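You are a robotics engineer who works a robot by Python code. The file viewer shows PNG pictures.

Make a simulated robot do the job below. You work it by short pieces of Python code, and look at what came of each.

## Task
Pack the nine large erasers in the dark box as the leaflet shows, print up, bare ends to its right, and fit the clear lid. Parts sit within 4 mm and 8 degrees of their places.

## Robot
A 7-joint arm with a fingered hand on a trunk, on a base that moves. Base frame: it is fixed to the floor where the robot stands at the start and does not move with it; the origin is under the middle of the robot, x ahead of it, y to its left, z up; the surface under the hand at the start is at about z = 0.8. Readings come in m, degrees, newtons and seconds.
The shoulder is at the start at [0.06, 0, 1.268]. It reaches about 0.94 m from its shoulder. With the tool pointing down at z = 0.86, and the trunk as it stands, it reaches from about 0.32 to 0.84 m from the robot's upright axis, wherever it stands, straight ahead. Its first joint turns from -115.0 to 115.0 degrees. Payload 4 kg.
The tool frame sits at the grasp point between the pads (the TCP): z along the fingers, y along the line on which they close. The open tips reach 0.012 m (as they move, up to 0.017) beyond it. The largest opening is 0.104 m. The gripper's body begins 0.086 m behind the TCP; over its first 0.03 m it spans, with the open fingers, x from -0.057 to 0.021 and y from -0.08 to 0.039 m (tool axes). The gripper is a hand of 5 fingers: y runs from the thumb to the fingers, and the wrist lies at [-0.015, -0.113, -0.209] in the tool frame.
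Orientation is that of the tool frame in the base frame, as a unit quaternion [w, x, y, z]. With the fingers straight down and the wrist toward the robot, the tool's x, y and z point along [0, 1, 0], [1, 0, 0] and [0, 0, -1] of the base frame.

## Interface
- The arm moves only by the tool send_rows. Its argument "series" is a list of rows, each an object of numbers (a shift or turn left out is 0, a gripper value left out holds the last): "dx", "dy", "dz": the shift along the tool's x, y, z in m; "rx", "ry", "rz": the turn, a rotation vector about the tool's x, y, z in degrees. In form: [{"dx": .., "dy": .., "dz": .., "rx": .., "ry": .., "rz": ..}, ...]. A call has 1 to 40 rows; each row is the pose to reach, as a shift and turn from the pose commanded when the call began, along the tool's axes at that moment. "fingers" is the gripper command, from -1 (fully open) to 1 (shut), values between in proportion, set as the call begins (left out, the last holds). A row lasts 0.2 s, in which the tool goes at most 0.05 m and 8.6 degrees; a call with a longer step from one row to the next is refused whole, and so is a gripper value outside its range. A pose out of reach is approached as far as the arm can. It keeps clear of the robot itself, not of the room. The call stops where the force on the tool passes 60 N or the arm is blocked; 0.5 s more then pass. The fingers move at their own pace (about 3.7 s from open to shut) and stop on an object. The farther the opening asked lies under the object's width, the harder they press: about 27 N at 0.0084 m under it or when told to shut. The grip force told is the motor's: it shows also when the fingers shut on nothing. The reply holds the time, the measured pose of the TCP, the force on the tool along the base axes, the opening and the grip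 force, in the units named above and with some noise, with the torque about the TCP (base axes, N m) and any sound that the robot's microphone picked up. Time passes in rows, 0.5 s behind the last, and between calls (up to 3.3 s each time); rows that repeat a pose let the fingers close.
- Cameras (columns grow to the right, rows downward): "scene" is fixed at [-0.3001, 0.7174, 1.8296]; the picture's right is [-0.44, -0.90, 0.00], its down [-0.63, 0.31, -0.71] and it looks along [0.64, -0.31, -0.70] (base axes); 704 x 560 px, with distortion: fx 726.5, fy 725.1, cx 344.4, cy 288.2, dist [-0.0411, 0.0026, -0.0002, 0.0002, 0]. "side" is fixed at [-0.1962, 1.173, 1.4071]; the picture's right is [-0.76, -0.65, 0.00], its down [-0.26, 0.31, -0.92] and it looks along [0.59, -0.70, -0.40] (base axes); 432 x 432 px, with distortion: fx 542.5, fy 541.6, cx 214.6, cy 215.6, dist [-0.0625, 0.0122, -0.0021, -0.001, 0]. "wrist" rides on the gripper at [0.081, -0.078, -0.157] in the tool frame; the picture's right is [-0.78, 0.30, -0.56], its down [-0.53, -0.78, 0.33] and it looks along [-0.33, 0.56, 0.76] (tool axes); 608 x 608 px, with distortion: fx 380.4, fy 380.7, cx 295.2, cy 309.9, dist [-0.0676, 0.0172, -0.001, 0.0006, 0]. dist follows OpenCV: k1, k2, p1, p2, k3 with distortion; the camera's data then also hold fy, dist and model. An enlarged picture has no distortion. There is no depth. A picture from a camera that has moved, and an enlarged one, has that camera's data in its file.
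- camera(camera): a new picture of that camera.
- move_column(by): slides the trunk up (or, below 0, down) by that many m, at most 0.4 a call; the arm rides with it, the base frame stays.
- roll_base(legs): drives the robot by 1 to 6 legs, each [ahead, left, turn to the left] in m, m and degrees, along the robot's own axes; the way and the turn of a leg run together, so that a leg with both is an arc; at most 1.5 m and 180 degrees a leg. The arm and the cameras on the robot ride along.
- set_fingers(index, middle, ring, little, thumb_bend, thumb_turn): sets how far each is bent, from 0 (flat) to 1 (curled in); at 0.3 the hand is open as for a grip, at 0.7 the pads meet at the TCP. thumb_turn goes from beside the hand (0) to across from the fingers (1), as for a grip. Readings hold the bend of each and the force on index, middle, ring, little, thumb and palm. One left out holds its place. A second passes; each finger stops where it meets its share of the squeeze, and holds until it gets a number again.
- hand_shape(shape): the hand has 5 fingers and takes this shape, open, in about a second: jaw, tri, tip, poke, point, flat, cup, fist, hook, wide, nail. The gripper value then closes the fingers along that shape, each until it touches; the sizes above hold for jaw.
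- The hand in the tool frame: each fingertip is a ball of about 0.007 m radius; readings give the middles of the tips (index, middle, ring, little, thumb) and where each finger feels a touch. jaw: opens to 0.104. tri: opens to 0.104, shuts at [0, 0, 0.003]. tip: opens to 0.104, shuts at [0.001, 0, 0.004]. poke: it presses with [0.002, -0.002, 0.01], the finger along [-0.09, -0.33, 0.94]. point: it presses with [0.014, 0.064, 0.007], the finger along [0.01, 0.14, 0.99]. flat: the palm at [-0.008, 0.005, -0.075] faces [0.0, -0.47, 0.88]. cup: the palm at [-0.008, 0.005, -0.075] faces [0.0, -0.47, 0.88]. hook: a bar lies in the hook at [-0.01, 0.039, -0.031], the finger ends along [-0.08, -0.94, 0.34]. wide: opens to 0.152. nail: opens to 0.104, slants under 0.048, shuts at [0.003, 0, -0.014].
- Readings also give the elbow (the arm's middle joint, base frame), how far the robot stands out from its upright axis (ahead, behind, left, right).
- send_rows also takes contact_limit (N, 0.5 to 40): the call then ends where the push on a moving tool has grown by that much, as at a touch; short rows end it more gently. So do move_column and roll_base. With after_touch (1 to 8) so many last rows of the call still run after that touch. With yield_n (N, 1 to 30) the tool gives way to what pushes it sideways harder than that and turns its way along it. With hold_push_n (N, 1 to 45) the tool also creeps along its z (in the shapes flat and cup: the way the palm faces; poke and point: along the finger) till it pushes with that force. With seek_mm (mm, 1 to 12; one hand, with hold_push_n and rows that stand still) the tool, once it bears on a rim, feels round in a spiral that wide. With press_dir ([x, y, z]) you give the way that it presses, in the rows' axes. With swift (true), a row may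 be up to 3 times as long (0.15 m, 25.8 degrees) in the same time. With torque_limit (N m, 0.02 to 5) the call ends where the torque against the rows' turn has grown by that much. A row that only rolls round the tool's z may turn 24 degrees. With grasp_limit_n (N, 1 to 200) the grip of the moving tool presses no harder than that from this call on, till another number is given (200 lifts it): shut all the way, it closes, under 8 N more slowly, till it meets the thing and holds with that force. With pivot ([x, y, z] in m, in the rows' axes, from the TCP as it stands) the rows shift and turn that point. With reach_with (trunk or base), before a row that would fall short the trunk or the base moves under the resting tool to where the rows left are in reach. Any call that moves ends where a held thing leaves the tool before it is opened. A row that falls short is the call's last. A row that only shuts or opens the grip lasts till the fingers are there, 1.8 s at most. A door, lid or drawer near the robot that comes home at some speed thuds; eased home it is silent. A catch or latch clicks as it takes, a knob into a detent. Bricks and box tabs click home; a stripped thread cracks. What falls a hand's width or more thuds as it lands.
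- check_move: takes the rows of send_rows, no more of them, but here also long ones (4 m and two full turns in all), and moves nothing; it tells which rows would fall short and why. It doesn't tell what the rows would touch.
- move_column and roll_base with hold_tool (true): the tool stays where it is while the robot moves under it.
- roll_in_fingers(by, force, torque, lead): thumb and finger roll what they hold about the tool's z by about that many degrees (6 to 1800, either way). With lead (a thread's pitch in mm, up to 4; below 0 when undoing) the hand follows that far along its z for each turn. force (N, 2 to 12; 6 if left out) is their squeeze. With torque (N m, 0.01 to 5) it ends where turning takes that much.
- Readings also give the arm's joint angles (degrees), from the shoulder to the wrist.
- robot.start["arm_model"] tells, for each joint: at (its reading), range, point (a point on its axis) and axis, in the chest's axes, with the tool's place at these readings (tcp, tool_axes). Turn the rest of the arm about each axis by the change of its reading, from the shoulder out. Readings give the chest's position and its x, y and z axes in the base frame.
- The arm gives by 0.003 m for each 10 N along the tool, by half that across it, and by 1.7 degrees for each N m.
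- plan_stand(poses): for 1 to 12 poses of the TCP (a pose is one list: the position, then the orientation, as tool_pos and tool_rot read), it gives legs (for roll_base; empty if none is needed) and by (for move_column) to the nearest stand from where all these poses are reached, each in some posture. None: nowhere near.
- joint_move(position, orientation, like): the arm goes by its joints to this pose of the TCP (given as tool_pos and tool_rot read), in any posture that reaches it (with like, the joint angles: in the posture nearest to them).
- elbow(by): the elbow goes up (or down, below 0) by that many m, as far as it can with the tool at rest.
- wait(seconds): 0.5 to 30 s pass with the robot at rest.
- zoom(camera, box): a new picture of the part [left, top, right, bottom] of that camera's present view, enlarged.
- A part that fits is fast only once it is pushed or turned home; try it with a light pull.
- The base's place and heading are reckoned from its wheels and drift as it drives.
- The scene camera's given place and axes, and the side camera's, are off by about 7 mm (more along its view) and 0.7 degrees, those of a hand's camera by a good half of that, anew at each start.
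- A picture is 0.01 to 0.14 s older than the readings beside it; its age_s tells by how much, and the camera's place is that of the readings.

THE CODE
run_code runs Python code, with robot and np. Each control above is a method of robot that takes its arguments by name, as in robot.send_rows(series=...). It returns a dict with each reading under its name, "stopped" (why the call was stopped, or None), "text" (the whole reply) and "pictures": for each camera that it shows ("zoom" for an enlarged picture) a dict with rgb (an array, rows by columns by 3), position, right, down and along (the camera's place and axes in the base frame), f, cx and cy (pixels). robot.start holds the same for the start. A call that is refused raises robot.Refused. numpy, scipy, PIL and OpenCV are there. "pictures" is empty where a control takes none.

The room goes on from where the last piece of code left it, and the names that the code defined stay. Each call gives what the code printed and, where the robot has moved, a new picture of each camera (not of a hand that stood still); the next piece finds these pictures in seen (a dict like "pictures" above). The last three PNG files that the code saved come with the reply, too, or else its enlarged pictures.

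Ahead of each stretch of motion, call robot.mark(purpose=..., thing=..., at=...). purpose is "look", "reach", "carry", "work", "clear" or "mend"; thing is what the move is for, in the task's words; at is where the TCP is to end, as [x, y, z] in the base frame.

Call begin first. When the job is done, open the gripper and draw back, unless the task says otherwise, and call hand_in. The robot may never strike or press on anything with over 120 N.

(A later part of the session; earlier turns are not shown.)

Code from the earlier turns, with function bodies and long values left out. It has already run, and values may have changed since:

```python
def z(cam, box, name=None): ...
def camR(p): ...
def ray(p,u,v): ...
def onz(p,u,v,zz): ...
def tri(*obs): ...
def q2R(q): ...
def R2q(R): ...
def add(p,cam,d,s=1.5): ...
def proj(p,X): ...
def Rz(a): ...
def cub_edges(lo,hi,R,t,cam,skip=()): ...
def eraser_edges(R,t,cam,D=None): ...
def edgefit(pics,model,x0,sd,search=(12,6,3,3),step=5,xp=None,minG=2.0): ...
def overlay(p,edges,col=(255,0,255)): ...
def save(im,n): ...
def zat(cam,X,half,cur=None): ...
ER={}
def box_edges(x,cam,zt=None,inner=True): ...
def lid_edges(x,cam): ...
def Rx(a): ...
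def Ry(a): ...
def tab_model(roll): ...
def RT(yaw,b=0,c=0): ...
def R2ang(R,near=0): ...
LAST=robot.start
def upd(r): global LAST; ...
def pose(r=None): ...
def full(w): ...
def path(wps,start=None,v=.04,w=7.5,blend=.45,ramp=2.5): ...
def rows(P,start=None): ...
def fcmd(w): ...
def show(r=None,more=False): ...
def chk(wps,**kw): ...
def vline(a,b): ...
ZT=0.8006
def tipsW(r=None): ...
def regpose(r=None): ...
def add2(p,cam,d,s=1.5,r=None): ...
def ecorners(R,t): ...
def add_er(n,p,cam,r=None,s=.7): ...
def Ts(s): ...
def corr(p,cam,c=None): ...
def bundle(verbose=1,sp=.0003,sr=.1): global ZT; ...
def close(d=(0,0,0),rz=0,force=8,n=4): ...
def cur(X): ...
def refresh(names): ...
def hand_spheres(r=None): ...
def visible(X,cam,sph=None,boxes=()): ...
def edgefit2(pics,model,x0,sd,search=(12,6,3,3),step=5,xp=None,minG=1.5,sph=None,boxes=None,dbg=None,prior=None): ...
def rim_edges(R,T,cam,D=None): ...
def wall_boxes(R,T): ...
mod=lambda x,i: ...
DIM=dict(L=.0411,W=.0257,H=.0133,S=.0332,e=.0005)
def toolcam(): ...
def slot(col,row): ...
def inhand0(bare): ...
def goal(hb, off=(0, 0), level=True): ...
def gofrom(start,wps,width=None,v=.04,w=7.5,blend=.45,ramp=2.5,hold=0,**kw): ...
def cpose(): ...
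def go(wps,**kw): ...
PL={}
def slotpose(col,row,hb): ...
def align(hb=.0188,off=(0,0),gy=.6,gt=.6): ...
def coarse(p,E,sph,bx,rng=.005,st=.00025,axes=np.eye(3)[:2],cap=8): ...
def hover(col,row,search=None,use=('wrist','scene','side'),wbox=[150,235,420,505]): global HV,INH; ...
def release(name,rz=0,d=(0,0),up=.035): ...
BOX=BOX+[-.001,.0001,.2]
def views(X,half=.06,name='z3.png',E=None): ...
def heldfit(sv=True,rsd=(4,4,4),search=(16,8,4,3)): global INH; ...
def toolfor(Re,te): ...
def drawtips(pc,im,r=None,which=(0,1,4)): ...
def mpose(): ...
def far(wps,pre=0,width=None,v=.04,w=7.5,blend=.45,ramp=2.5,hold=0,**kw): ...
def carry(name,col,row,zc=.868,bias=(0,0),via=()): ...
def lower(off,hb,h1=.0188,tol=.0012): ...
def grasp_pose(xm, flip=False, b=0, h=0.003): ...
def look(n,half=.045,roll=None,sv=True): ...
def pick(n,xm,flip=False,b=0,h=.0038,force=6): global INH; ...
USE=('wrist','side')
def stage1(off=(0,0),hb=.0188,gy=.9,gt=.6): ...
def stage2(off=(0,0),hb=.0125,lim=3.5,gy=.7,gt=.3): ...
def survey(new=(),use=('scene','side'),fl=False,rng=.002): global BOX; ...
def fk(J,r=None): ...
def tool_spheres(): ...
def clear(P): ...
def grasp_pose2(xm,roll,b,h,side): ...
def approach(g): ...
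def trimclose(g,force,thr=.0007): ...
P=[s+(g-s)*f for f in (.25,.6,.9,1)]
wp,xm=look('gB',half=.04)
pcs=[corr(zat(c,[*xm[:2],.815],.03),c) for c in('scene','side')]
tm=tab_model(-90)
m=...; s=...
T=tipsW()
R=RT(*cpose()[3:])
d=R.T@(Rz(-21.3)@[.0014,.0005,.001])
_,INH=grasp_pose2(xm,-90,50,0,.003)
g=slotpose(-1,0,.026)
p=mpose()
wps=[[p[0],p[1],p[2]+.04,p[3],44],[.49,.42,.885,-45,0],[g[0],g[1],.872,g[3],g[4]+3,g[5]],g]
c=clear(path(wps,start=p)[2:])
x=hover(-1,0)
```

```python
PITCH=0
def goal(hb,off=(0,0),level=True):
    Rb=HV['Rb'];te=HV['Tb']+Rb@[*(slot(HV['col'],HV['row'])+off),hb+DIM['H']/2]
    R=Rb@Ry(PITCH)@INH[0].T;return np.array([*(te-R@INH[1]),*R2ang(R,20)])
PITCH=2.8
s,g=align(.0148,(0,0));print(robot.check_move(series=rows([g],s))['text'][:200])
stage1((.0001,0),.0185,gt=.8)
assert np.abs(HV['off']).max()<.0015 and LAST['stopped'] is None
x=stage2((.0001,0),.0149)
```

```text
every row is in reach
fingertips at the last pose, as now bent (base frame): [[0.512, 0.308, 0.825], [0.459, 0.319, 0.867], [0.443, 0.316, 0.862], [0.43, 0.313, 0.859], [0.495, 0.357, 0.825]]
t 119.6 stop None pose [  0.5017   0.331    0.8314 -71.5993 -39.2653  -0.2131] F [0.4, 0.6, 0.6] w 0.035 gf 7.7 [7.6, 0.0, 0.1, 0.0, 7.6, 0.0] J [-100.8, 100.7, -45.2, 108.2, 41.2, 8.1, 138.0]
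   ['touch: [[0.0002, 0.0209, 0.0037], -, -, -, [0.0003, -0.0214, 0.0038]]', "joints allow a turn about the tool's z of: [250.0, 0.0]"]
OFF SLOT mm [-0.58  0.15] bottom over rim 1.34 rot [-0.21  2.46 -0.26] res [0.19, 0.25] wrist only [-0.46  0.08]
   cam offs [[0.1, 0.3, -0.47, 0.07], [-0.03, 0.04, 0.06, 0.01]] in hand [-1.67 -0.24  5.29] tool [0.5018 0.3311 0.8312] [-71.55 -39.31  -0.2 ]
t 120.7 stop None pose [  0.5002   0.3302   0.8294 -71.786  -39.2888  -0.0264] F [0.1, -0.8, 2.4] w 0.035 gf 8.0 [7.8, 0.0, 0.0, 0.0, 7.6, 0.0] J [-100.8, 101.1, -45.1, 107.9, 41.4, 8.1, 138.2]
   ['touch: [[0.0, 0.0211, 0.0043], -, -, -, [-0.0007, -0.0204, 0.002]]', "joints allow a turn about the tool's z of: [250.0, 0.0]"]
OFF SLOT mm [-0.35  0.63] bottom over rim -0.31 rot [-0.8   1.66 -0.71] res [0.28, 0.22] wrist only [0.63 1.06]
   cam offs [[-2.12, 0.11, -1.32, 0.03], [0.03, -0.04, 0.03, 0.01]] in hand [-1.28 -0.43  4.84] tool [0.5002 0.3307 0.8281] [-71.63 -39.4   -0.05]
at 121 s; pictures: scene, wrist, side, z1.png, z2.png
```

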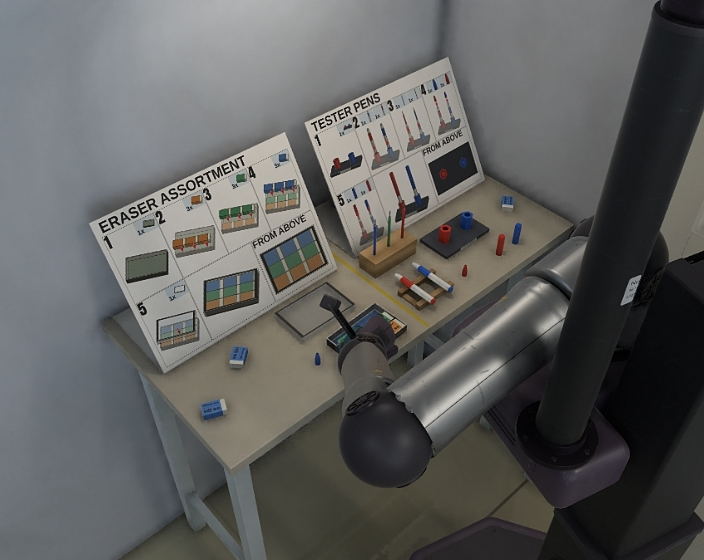

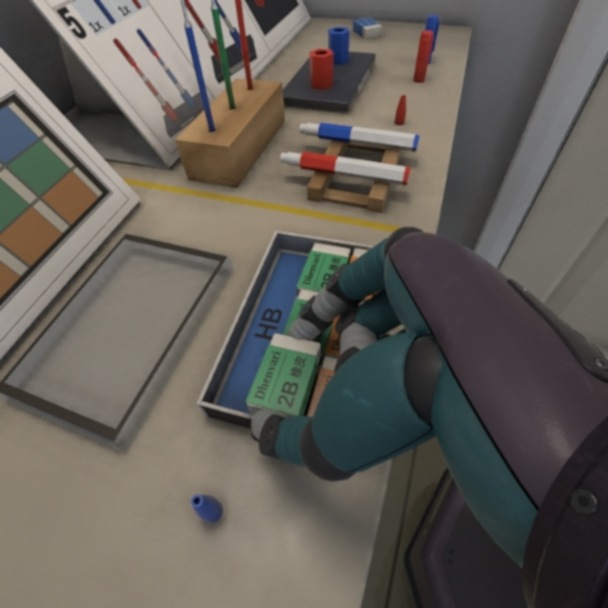

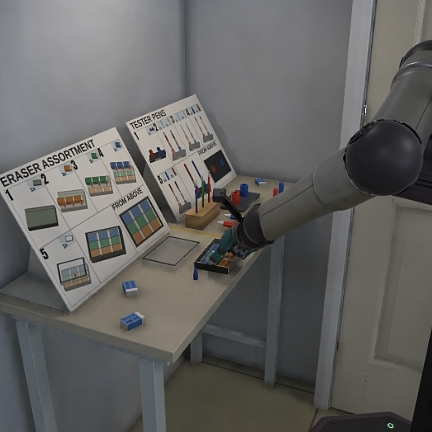

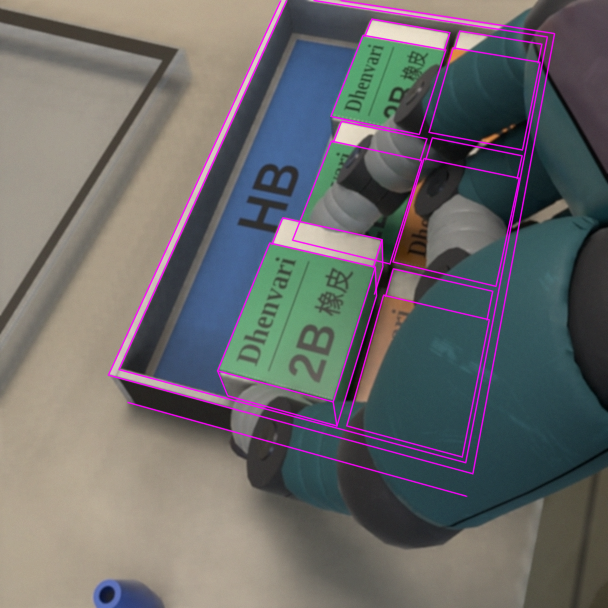

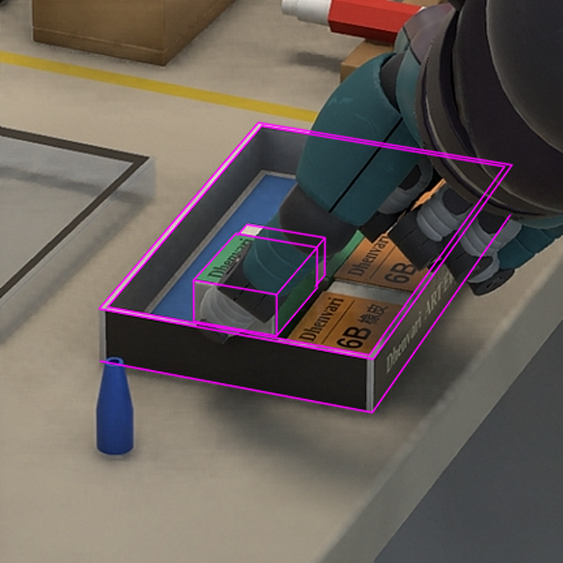

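```python
def nudge(steps,lim=4):
    s=cpose();P=[s+[*(Rz(BOX[2])@np.array(d[:3])/1000),d[3] if len(d)>3 else 0,0,0] for d in steps]
    upd(robot.send_rows(series=rows(P,s),contact_limit=lim));show()
nudge([(.3,-.2,2.3),(1.0,-.4,2.3),(1.0,-.4,1.2),(1.0,-.4,.3),(1.0,-.4,.3)])
x=hover(-1,0,use=USE)
```

```text
t 121.9 stop None pose [  0.5015   0.3289   0.8285 -71.5911 -39.3718  -0.2355] F [0.8, -0.1, 2.5] w 0.0351 gf 8.4 [9.8, 0.1, 0.1, 0.0, 7.9, 0.1] J [-100.7, 101.3, -45.0, 107.9, 41.5, 7.8, 138.1]
   ['touch: [[-0.0011, 0.0225, 0.0054], -, -, -, [-0.0004, -0.0203, 0.0034]]', "joints allow a turn about the tool's z of: [180.0, 0.0]"]
OFF SLOT mm [ 0.99 -0.17] bottom over rim -2.09 rot [-0.22  0.95 -0.43] res [0.3, 0.24] wrist only [ 1.57 -0.01]
   cam offs [[-1.23, -0.0, -1.24, 0.01], [0.25, -0.2, 0.02, -0.01]] in hand [-1.45 -0.41  4.93] tool [0.5009 0.3291 0.8266] [-71.59 -39.51  -0.16]
at 122 s; pictures: scene, wrist, side, z1.png, z2.png
```

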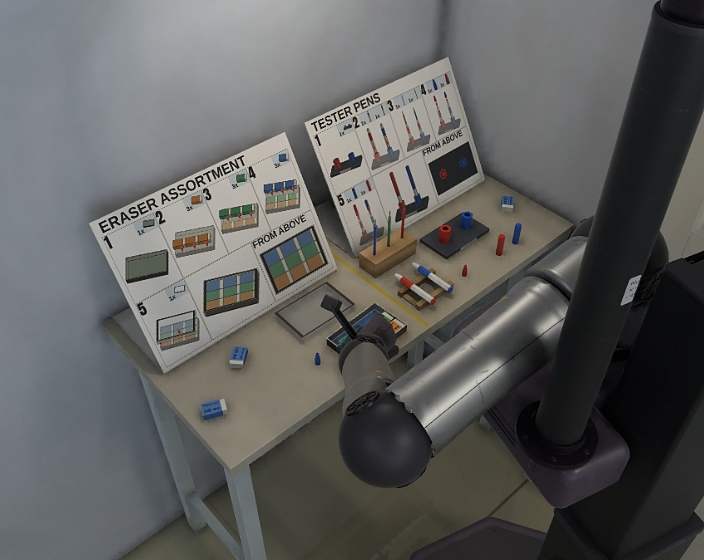

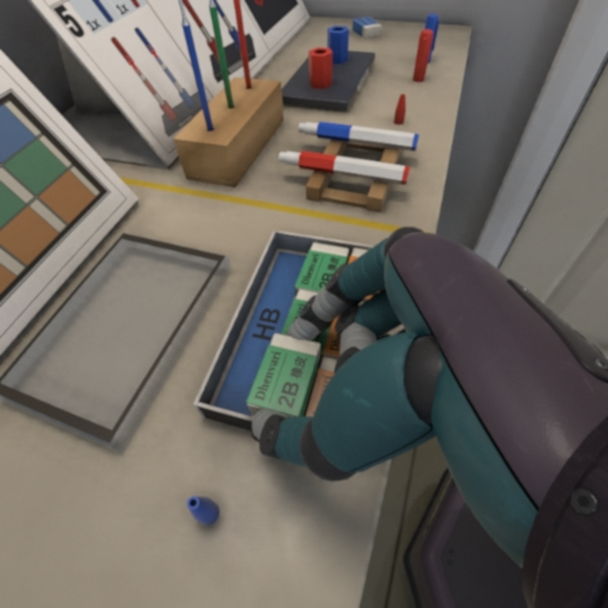

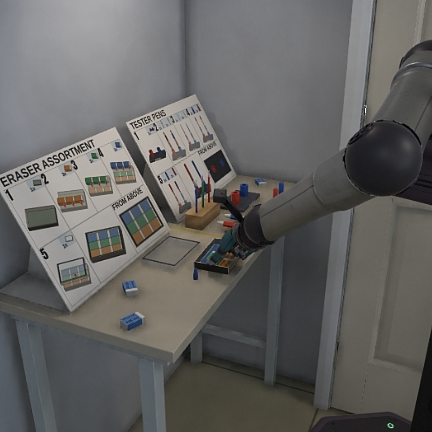

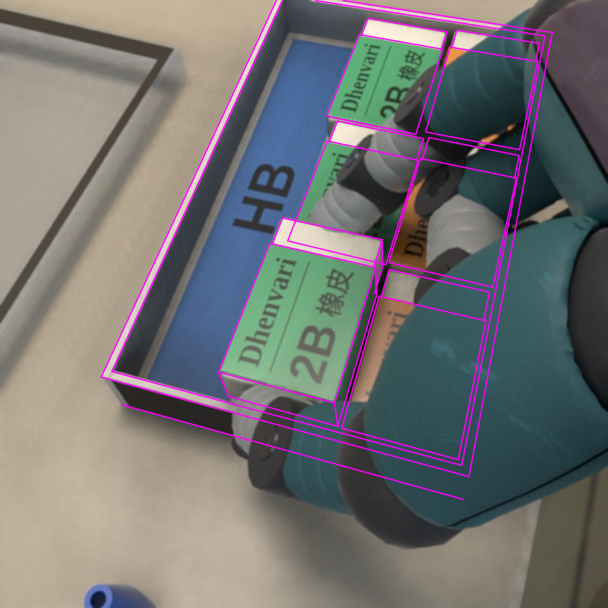

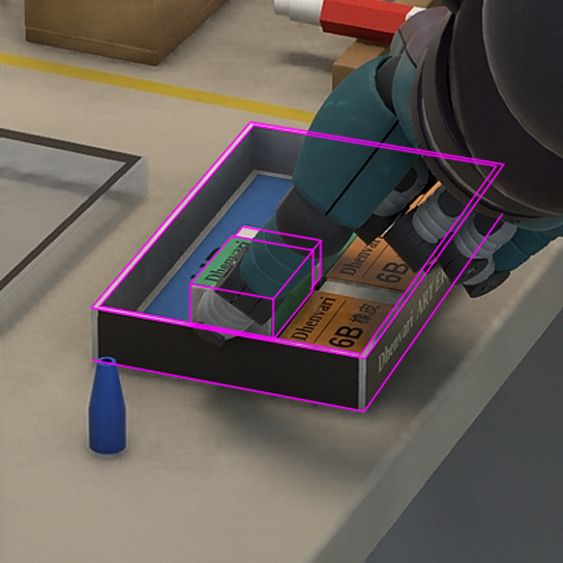

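```python
nudge([(-.6,0,.5)]*2)
x=hover(-1,0,use=USE)
assert -.0003<HV['off'][0]<.0009 and HV['h']<.0168
release('green eraser',up=.04)
PITCH=0
survey([(-1,0)],use=USE,fl=True)
```

```text
t 122.5 stop None pose [  0.5014   0.3291   0.8284 -71.6796 -39.3609  -0.3239] F [0.1, 0.5, 1.7] w 0.0349 gf 7.9 [9.5, 0.0, 0.1, 0.1, 7.7, 0.0] J [-100.9, 101.4, -45.1, 107.8, 41.5, 8.1, 138.2]
   ['touch: [[-0.0015, 0.0227, 0.0066], -, -, -, [0.0004, -0.0206, 0.0027]]', "joints allow a turn about the tool's z of: [180.0, 0.0]"]
OFF SLOT mm [ 1.11 -0.28] bottom over rim -2.46 rot [-0.18  0.38 -0.29] res [0.27, 0.27] wrist only [1.57 0.  ]
   cam offs [[-1.12, 0.33, -1.25, -0.03], [0.22, -0.2, 0.03, 0.01]] in hand [-1.52 -0.39  5.24] tool [0.5008 0.3293 0.8265] [-71.56 -39.47  -0.27]
Traceback (most recent call last):
  File "code63", line 4, in <module>
    assert -.0003<HV['off'][0]<.0009 and HV['h']<.0168
           ^^^^^^^^^^^^^^^^^^^^^^^^^^^^^^^^^^^^^^^^^^^
AssertionError
at 123 s; pictures: scene, wrist, side, z1.png, z2.png
```

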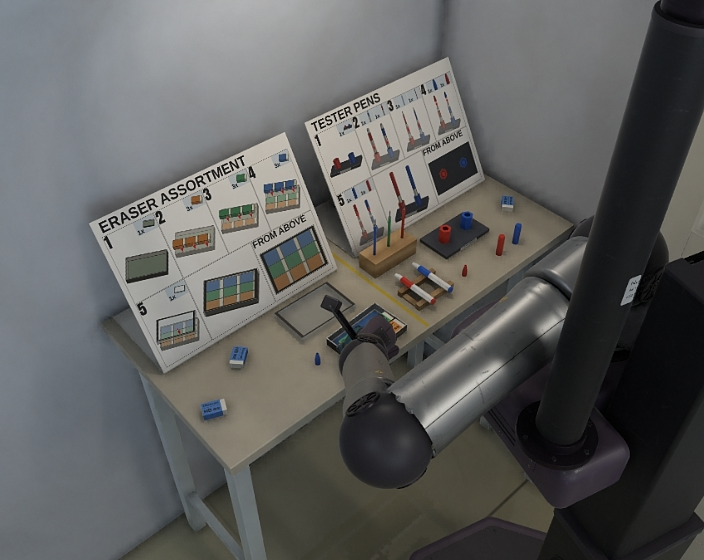

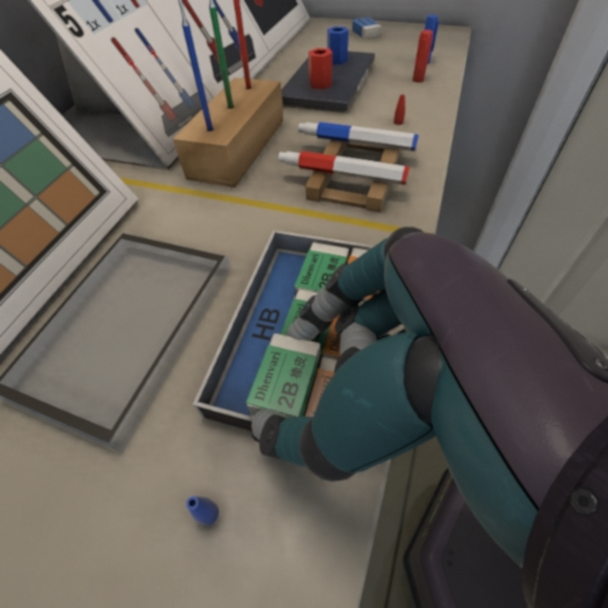

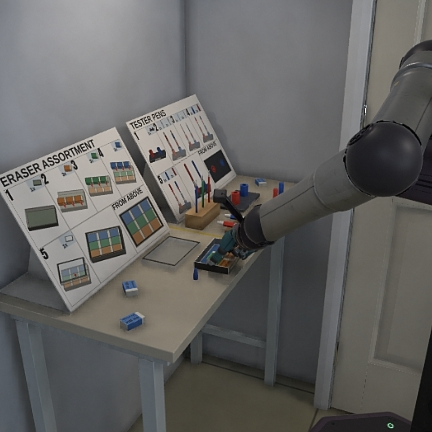

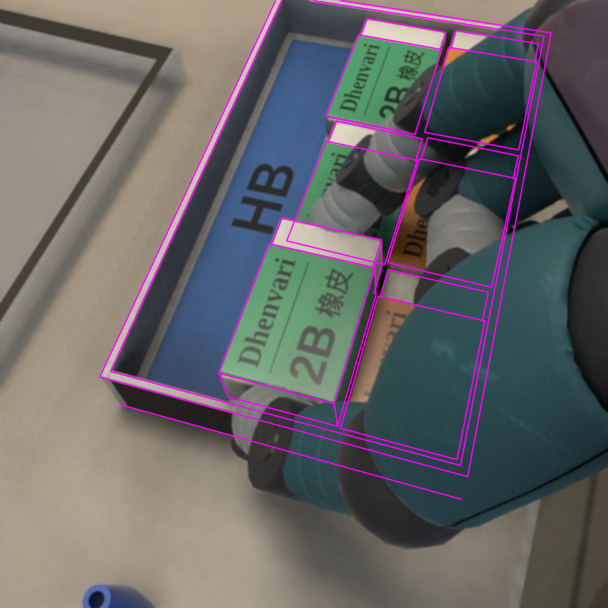

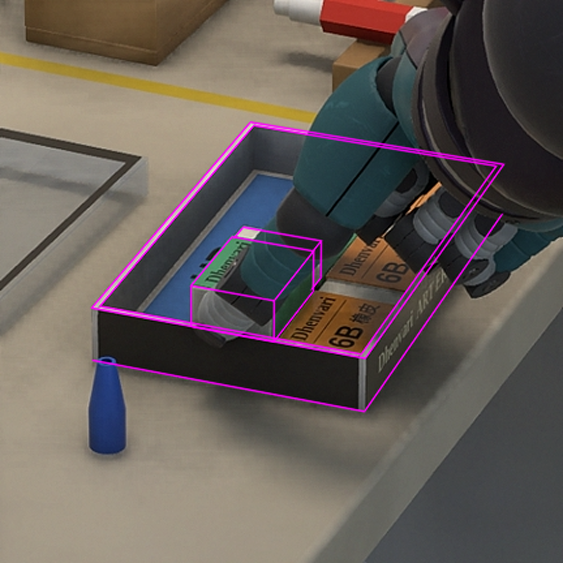

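```python
release('green eraser',up=.04)
PITCH=0
survey([(-1,0)],use=USE,fl=True)
```

```text
t 125.1 stop None pose [  0.503    0.3302   0.8678 -71.5993 -39.2653  -0.2131] F [0.3, 1.1, 0.8] w 0.0504 gf 0.1 [0.0, 0.0, 0.1, 0.0, 0.0, 0.0] J [-100.2, 94.7, -46.7, 113.0, 39.7, 7.1, 134.5]
   ["joints allow a turn about the tool's z of: [280.0, 0.0]"]
box offs [[-1.02, -0.23, -0.29, 0.09], [0.16, -0.45, 0.04, -0.02]] [0.13, 0.28]
(1, -1) off mm [0.66 0.2 ] yaw -0.42 dz -0.04 [0.33, 0.26]
(-1, -1) off mm [1.15 0.63] yaw 0.24 dz -0.13 [1.62, 0.21]
(0, -1) off mm [-0.21  0.07] yaw -0.58 dz 0.09 [0.89, 0.5]
(0, 0) off mm [ 0.4  -0.74] yaw -1.27 dz -0.09 [0.17, 0.4]
(1, 0) off mm [-0.81  0.92] yaw -1.23 dz 0.11 [1.14, 0.36]
(-1, 0) off mm [ 0.03 -0.24] yaw 0.13 dz 0.07 [0.25, 0.29]
BOX [  0.5181   0.2904 -70.5748]
at 125 s; pictures: scene, wrist, side, z2.png, z3.png
```

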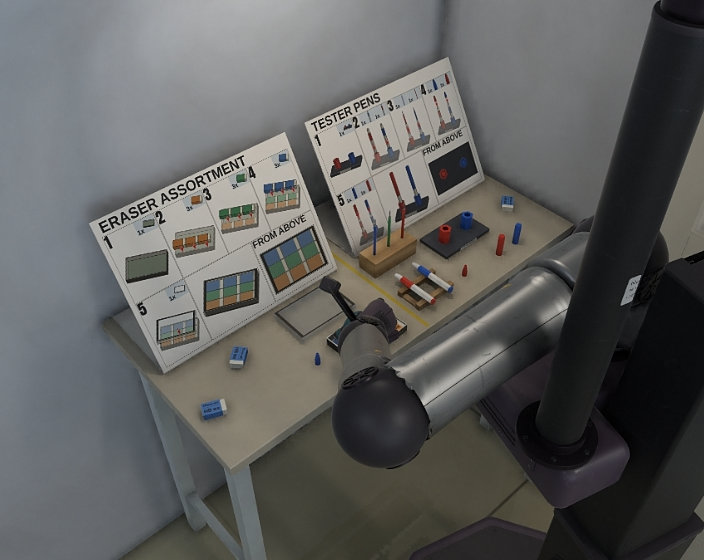

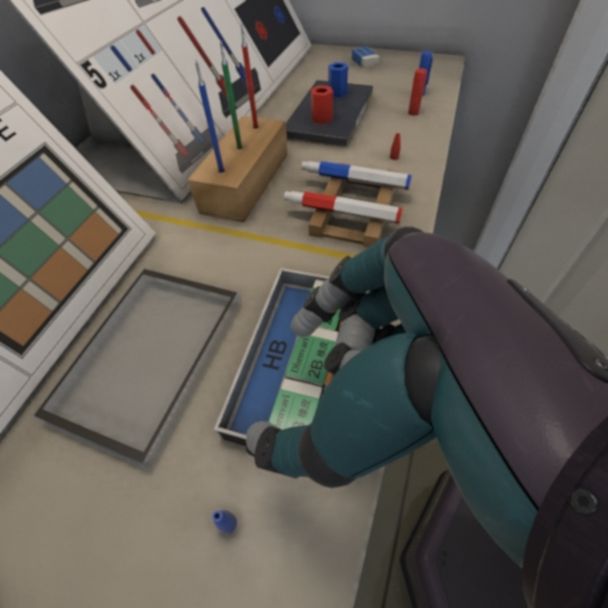

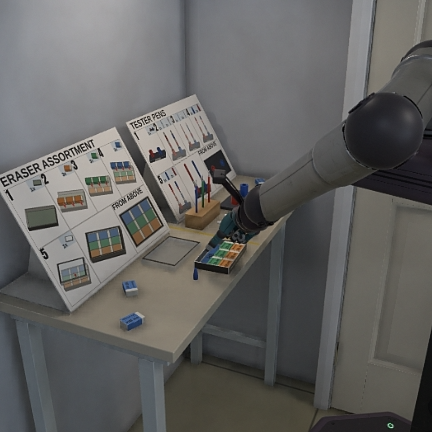

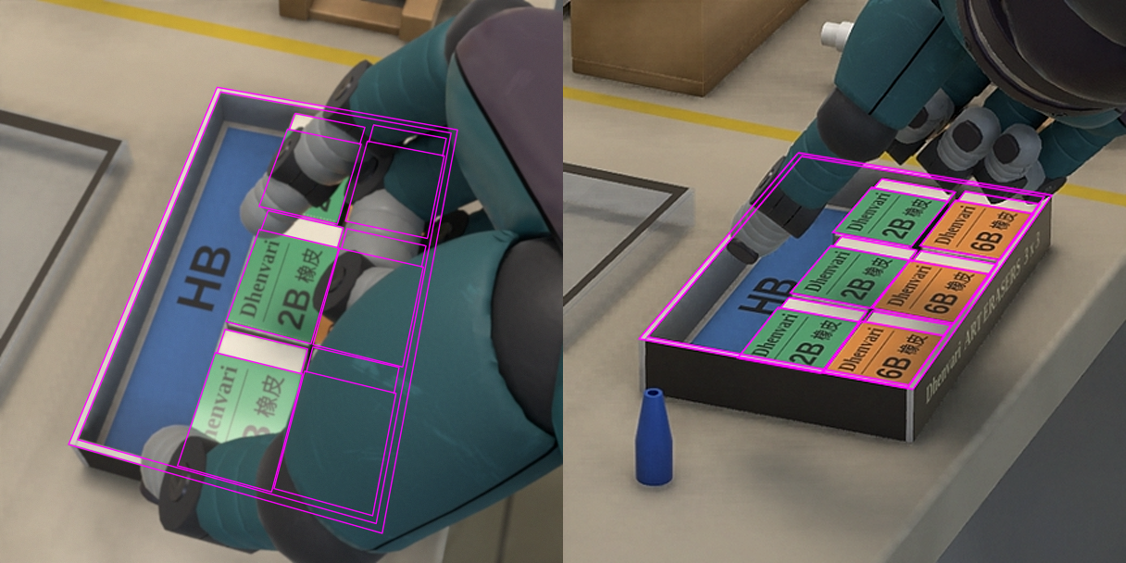

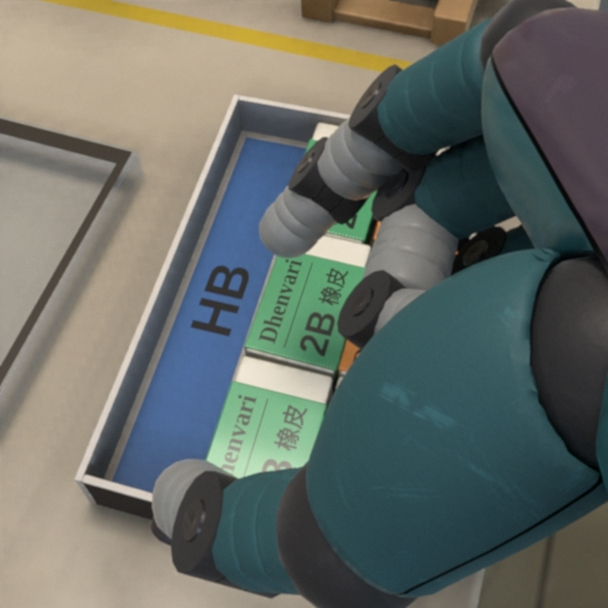

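```python
def bpose(u,v,h,yaw=0,Tb=None):
    Tb=np.array([*BOX[:2],ZT]) if Tb is None else Tb
    return np.array([*(Tb+Rz(BOX[2])@np.array([u,v,h])/1000),BOX[2]+yaw,0,0])
g=bpose(0,25,35)
robot.mark(purpose='work',thing='green erasers, closed up to make room for the blue row',at=[float(v) for v in bpose(0,19,15)[:3]])
far([g+[0,0,.018,0,-8,0],g],width=.069,hold=1)
print(LAST['fingertips'])
def boxfit():
    Rb=Rz(BOX[2]);Tb=np.array([*BOX[:2],ZT]);p=corr(zat('wrist',Tb+[0,0,.01],.085),'wrist');sph=hand_spheres()
    o,_=coarse(p,rim_edges(Rb,Tb,p['position']),sph,wall_boxes(Rb,Tb),rng=.006)
    x,s,m=edgefit2([p],lambda x,i:rim_edges(Rz(BOX[2]+x[3]),Tb+x[:3],p['position']),[*o,0],[.002,.002,.001,.5],search=(5,3,2),sph=sph,boxes=lambda x,i:wall_boxes(Rb,Tb+x[:3]))
    P,R=toolcam();T=P+np.array(LAST['fingertips'])[[0,4]]@R.T
    print('box by wrist',x,m,'tips in box mm',np.round((T-Tb-x[:3])@Rz(BOX[2]+x[3])*1000,1).tolist())
    save(drawtips(p,overlay(p,[e[:4] for e in rim_edges(Rz(BOX[2]+x[3]),Tb+x[:3],p['position'])])),'z1.png')
    return Tb+x[:3]
Tw=boxfit()
```

```text
t 127.2 stop None pose [  0.5408   0.3006   0.8355 -70.7739  -0.113   -0.0191] F [0.6, 0.6, 0.1] w 0.0685 gf 0.1 [0.0, 0.1, 0.0, 0.0, 0.0, 0.0] J [-66.5, 81.7, -41.3, 93.7, 19.2, 31.8, 103.5]
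   ["joints allow a turn about the tool's z of: [120.0, -230.0]"]
   rows 9 err [-0.88  0.56 -0.29 -0.17 -0.16  0.04]
[[-0.0002, 0.0411, 0.004], [-0.009, -0.0038, -0.0472], [-0.0252, -0.0072, -0.0554], [-0.035, -0.0085, -0.0623], [-0.0005, -0.0436, 0.0024]]
box by wrist [-0.0005 -0.0012 -0.0002  0.1282] [0.47] tips in box mm [[40.7, 24.3, 31.2], [-44.0, 24.4, 32.9]]
at 127 s; pictures: scene, wrist, side, z1.png
```

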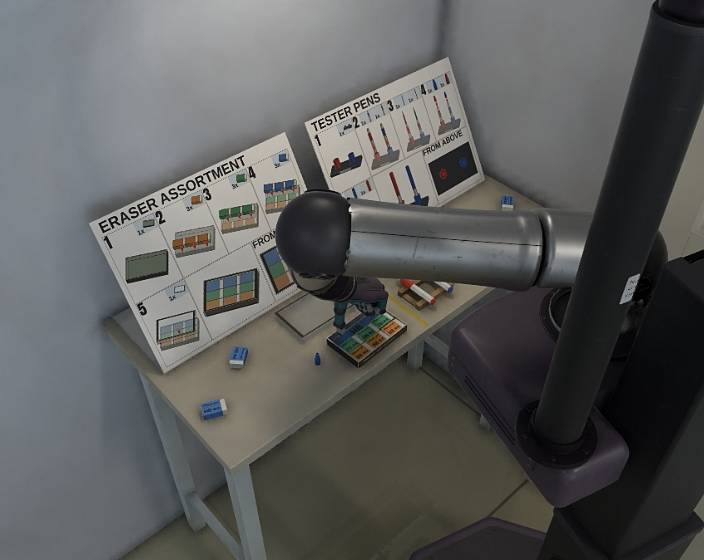

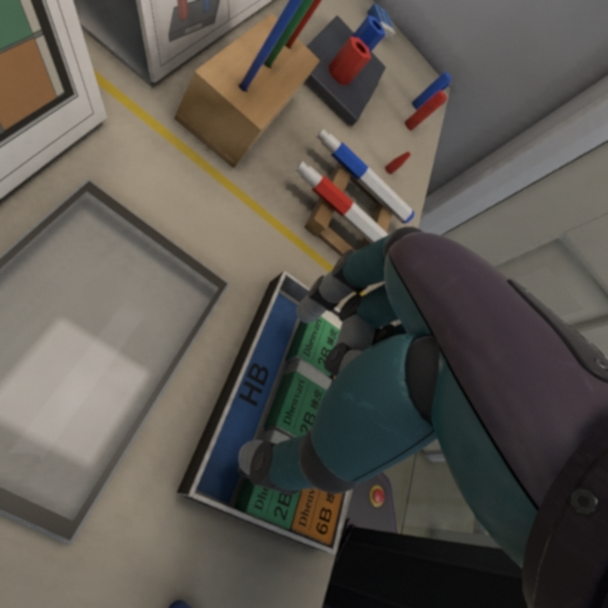

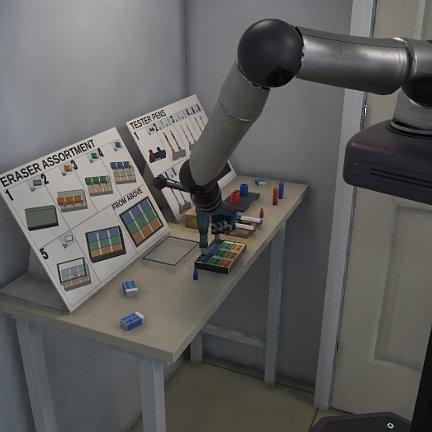

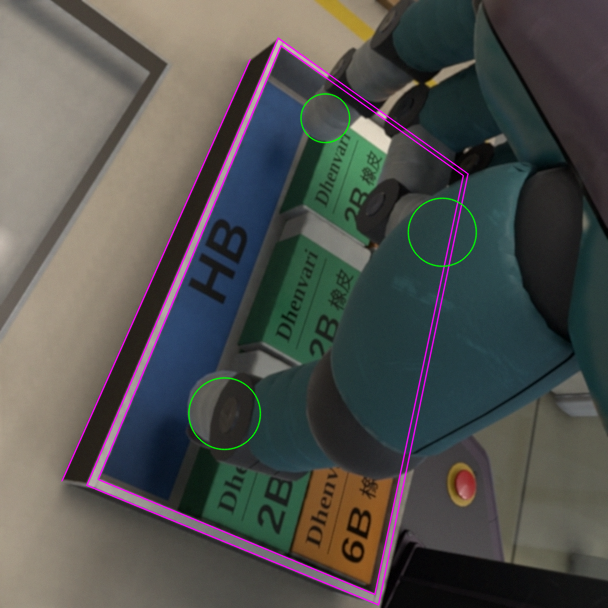

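```python
nudge([(.5,0,-4,-.3),(.5,-.3,-9,-.5),(.5,-.6,-14,-.5),(.5,-1,-18,-.5),(.5,-2.2,-20,-.5),(.5,-4.2,-20.2,-.5),(.5,-6.2,-20.2,-.5),(.5,-6.2,-20.2,-.5)])
Tw=boxfit()
PL[(1,0)][1]-=.0015;PL[(1,0)][2]=-.3;PL[(-1,0)][1]-=.0006;PL[(-1,-1)]=np.array([-.0427+.0006,-.0269,0,0]);PL[(0,-1)][0]=.0004
survey(use=('scene','side'))
```

```text
t 129.1 stop None pose [  0.5352   0.2944   0.8167 -70.7741  -0.1321   0.0938] F [-0.3, 0.1, 0.1] w 0.0685 gf 0.1 [0.1, 0.0, 0.1, 0.0, 0.0, 0.0] J [-66.2, 84.2, -40.1, 92.9, 19.9, 30.2, 104.4]
   ["joints allow a turn about the tool's z of: [120.0, -180.0]"]
box by wrist [-0.0013 -0.0006 -0.0009  0.0919] [0.45] tips in box mm [[42.6, 18.3, 11.1], [-42.1, 18.4, 13.0]]
box offs [[-0.07, -0.07, 0.12, 0.03], [-0.26, 0.03, 0.06, 0.01]] [0.26, 0.28]
(1, -1) off mm [ 0.54 -0.21] yaw -0.44 dz -0.02 [0.16, 0.22]
(-1, -1) off mm [ 0.54 -0.17] yaw -0.14 dz 0.06 [0.34, 0.23]
(0, -1) off mm [ 0.32 -0.03] yaw -1.01 dz -0.04 [0.11, 0.23]
(0, 0) off mm [ 0.29 -0.97] yaw -1.13 dz -0.0 [0.68, 0.58]
(1, 0) off mm [-0.46 -0.89] yaw -0.81 dz -0.01 [0.42, 0.33]
(-1, 0) off mm [ 0.04 -1.23] yaw -0.19 dz -0.03 [0.42, 0.21]
BOX [  0.518    0.2903 -70.5482]
at 129 s; pictures: scene, wrist, side, z1.png, z2.png, z3.png
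```

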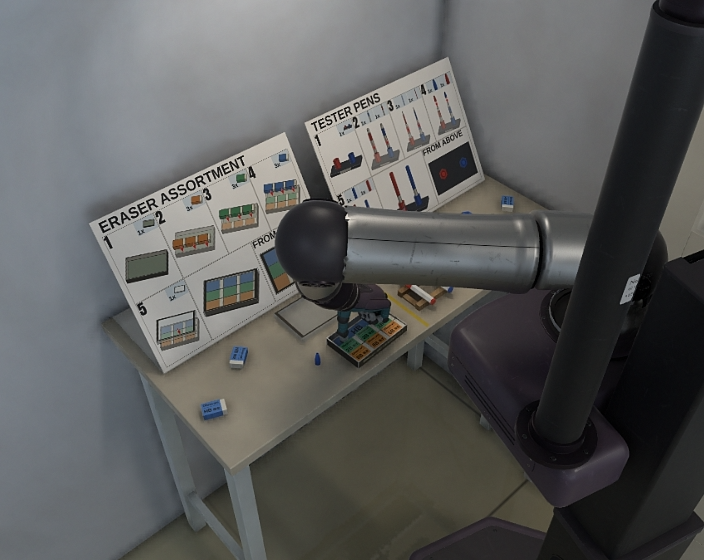

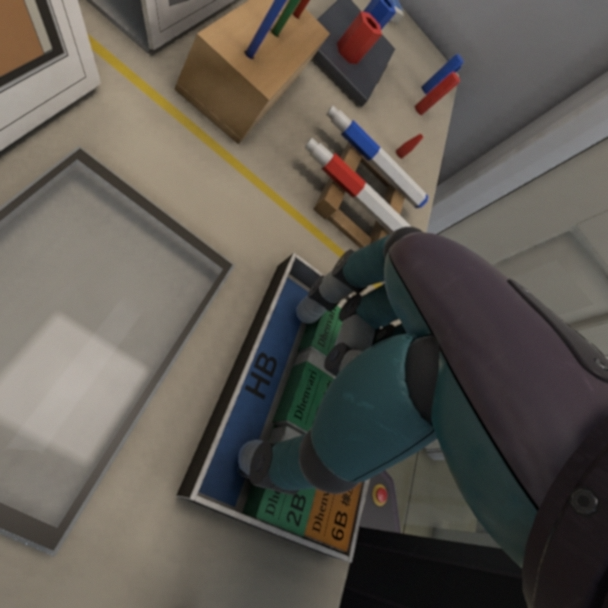

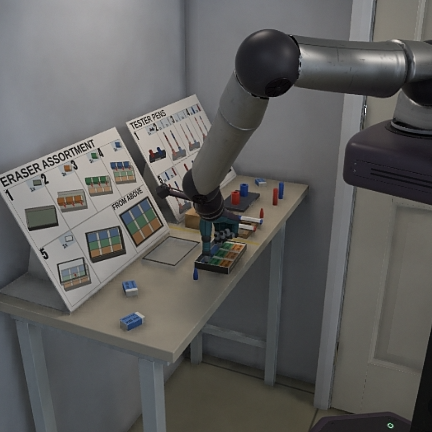

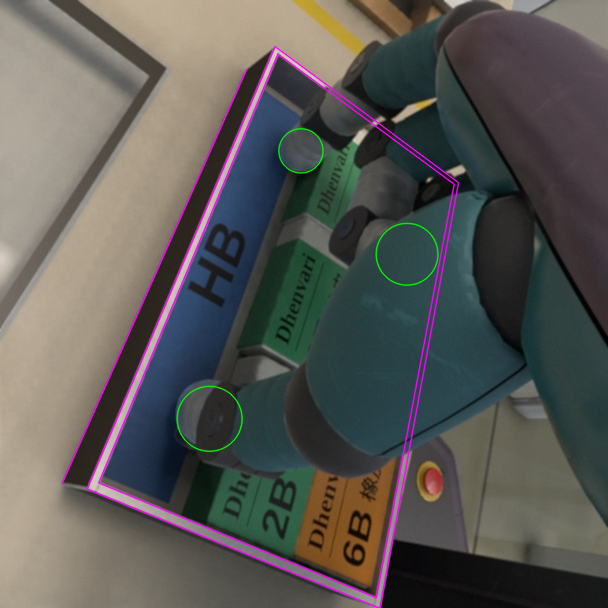

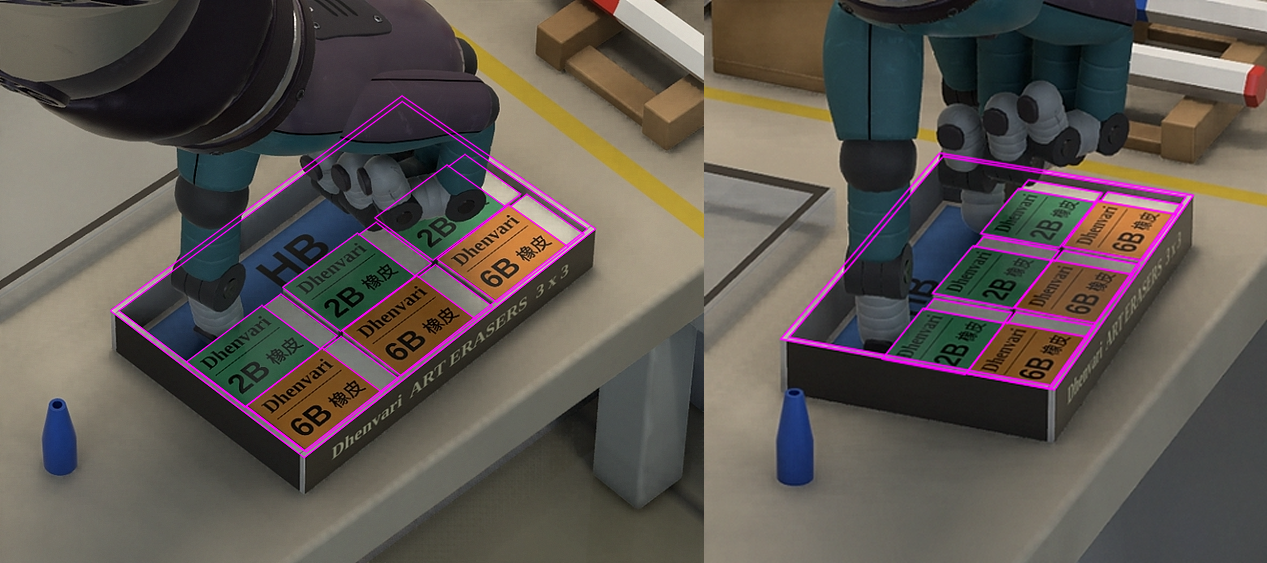

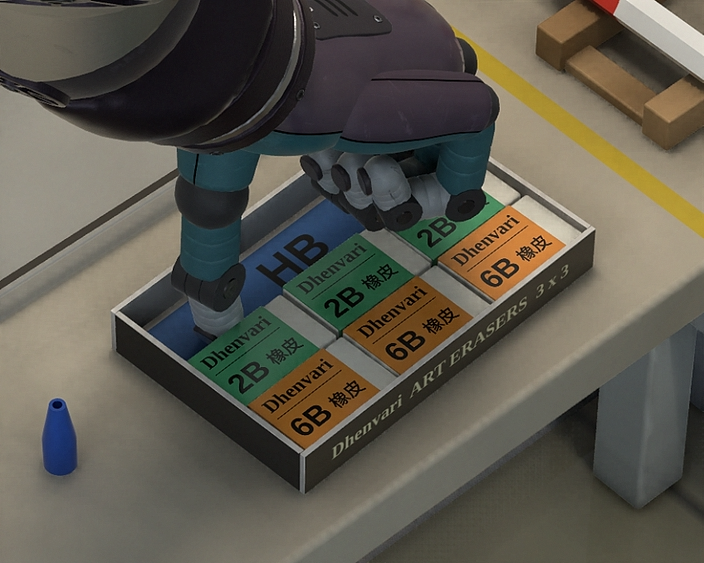

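```python
g=grasp_pose(ER['bA'],flip=True);g[:2]+=[-.003,0];p=mpose()
robot.mark(purpose='reach',thing='blue eraser',at=[float(v) for v in g[:3]])
wps=[p+[.003,.001,.012,0,0,0],p+[.003,.001,.058,2,0,0],g+[-.01,-.003,.058,0,0,0],g+[0,0,.02,0,0,0]]
c=clear(path(wps,start=p));print(c,clear([g]));assert c.get('leaflet',99)>15
s=p;P=list(path(wps,start=s));P+=[P[-1]]
print(robot.check_move(series=rows(P,s))['text'][:100])
far(wps,hold=1,width=.052)
survey()
wp,xm=look('bA')
```

```text
{'leaflet': 33, 'table': 10, 'cone': 38} {'leaflet': 23, 'table': 2}
every row is in reach
fingertips at the last pose, as now bent (base frame): [[0.606, 0.507, 0.83], 
t 131.9 stop None pose [  0.5722   0.5287   0.8347 -31.5903   0.0441   0.1559] F [-0.3, 0.5, -0.4] w 0.0517 gf 0.1 [0.0, 0.0, 0.1, 0.1, 0.0, 0.0] J [-75.0, 85.8, -41.0, 69.8, 8.5, 33.7, 92.8]
   ["joints allow a turn about the tool's z of: [70.0, -200.0]"]
   rows 12 err [ 1.76  0.57  0.09 -0.16  0.07  0.15]
box offs [[0.05, -0.05, 0.1, -0.0], [-0.1, 0.01, 0.09, -0.02]] [0.14, 0.18]
(1, -1) off mm [ 0.53 -0.24] yaw -0.43 dz -0.01 [0.2, 0.22]
(-1, -1) off mm [ 0.56 -0.32] yaw -0.14 dz 0.06 [0.21, 0.17]
(0, -1) off mm [ 0.32 -0.09] yaw -1.05 dz -0.03 [0.14, 0.2]
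(0, 0) off mm [ 0.26 -0.99] yaw -1.13 dz -0.01 [0.55, 0.59]
(1, 0) off mm [-0.46 -1.28] yaw -0.81 dz -0.01 [0.32, 0.39]
(-1, 0) off mm [-0.02 -1.34] yaw -0.16 dz -0.02 [0.39, 0.27]
BOX [  0.5181   0.2902 -70.5528]
bA free [  0.5684   0.5287 148.6461  -0.0016] [0.24] on table [  0.5682   0.5296 148.6342] [0.82] prior [  0.5714   0.5282 148.6467] in tool [-0.4527 -1.915  26.8304]
at 132 s; pictures: scene, wrist, side, z2.png, z3.png, z1.png
```

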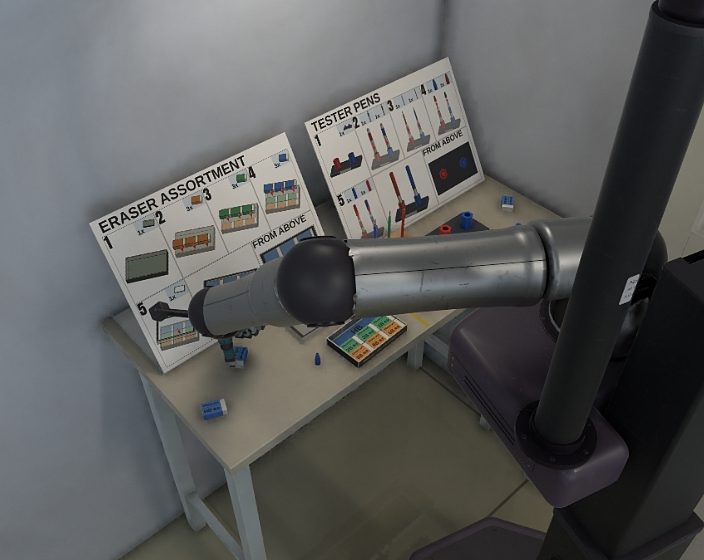

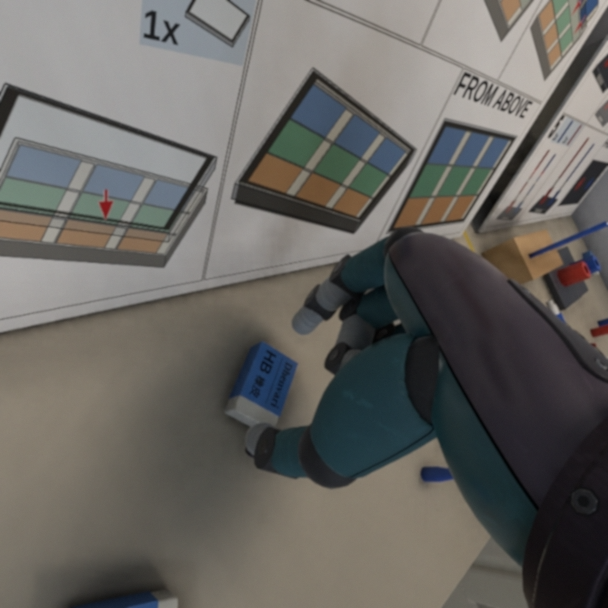

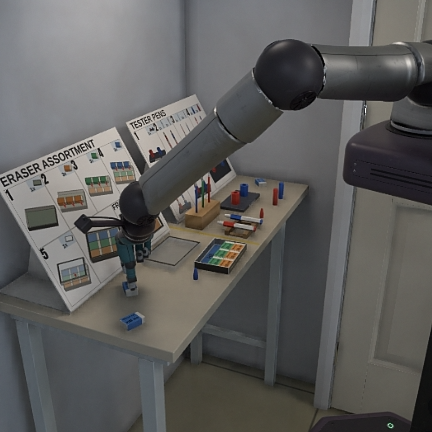

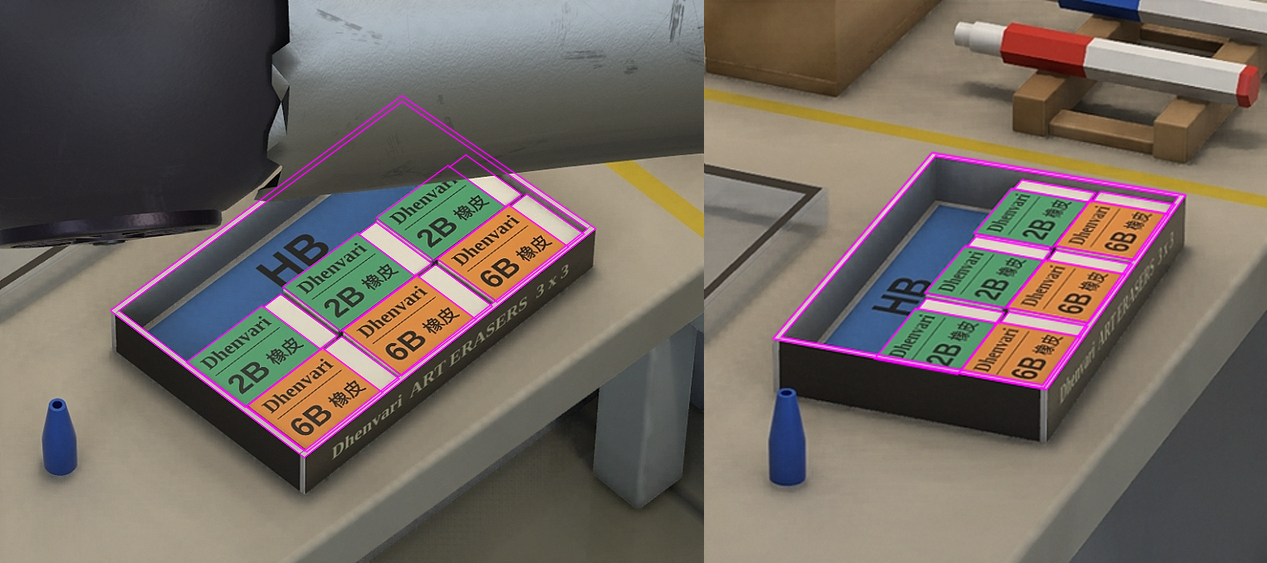

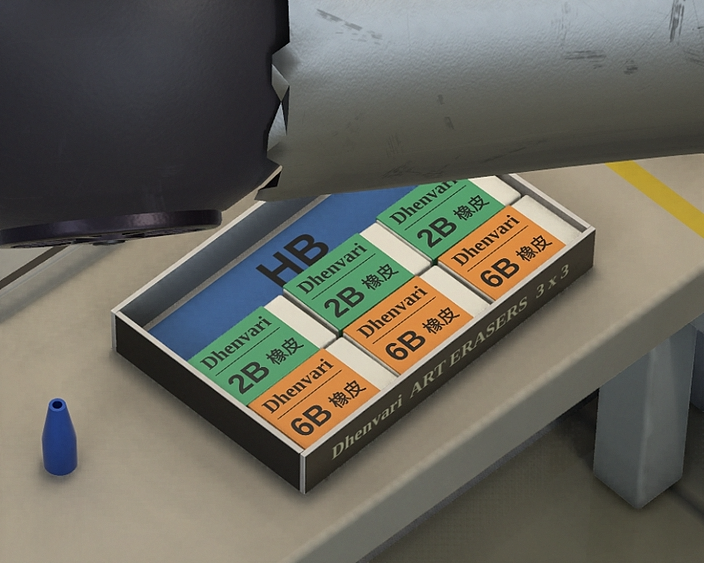

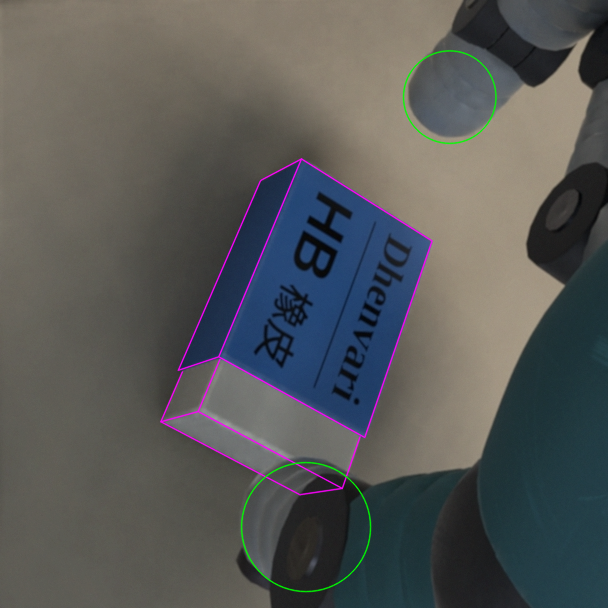

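```python
def carry(name,col,row,wps0,bias=(-.0012,-.001)):
    assert min(LAST['finger forces'][0],LAST['finger forces'][4])>1.5 and LAST['gripper_width']>.03
    p=mpose();g=slotpose(col,row,.0245);g[:2]+=bias
    wps=wps0+[[g[0],g[1],.868,g[3]],g];c=clear(path(wps,start=p)[1:]);print(c)
    assert min([v for k,v in c.items() if k!='table']+[99])>10
    robot.mark(purpose='carry',thing=name,at=[float(g[0]),float(g[1]),0.829])
    far(wps,hold=2)
    return hover(col,row,use=USE)
pick('bA',xm,flip=True,h=.004)
p=mpose();USE=('wrist','scene','side')
x=carry('blue eraser',-1,1,[[p[0]-.012,p[1]-.004,.868,p[3]+5],[.53,.43,.875,40]])
```

```text
t 133.1 stop None pose [  0.5717   0.5299   0.8138 -31.4344   0.0122  -0.256 ] F [-0.4, 0.0, -0.6] w 0.0517 gf 0.0 [0.0, 0.0, 0.0, 0.0, 0.0, 0.0] J [-75.0, 89.0, -41.2, 67.6, 8.7, 33.5, 94.6]
   ["joints allow a turn about the tool's z of: [70.0, -200.0]"]
bA free [  0.5689   0.5295 148.5788  -0.0009] [0.18] on table [  0.5687   0.5301 148.5897] [0.5] prior [  0.5683   0.5291 148.6401] in tool [-0.3183 -0.7446  6.6329]
trim [ 0.0818  0.2845 -0.7639]
t 135.5 stop None pose [  0.5694   0.5291   0.8153 -31.4338  -0.1317  -0.4681] F [0.0, 0.2, 0.3] w 0.0359 gf 6.4 [5.8, 0.0, 0.0, 0.0, 5.6, 0.0] J [-75.2, 88.8, -41.2, 67.9, 8.8, 33.4, 94.6]
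   ['touch: [[0.0, 0.0205, 0.0044], -, -, -, [0.0001, -0.0207, 0.0036]]', "joints allow a turn about the tool's z of: [70.0, -200.0]"]
[[  1.7  25.3   3.9]
 [ -8.7  -2.8 -58.6]
 [  0.1 -27.2   3.3]]
{'leaflet': 51, 'table': 26, 'cone': 24}
t 140.9 stop None pose [  0.5274   0.3401   0.8395 109.3387  -0.1514   0.2066] F [-1.0, 0.6, 0.2] w 0.0359 gf 6.0 [5.5, 0.0, 0.0, 0.0, 5.5, 0.1] J [-42.8, 83.4, -44.2, 89.5, -81.4, -78.1, 21.7]
   ['mean force: [0.03, 0.26, -0.42]', 'touch: [[0.0005, 0.0209, 0.004], -, -, -, [0.001, -0.0206, 0.0039]]', "joints allow a turn about the tool's z of: [290.0, -250.0]"]
   rows 25 err [ 0.12 -0.2  -0.11 -0.06 -0.13  0.18]
OFF SLOT mm [-0.97 -0.01] bottom over rim 7.94 rot [-0.28 -1.82  0.18] res [0.43, 0.27, 0.32] wrist only [-1.37  0.14]
   cam offs [[-1.23, -2.43, -0.62, 0.0], [-0.24, -0.01, 0.22, -0.03], [-0.21, 0.06, 0.07, -0.03]] in hand [-0.17 -0.73  7.13] tool [0.5273 0.3386 0.8396] [109.43  -0.1    0.16]
at 141 s; pictures: scene, wrist, side, z1.png, z2.png
```

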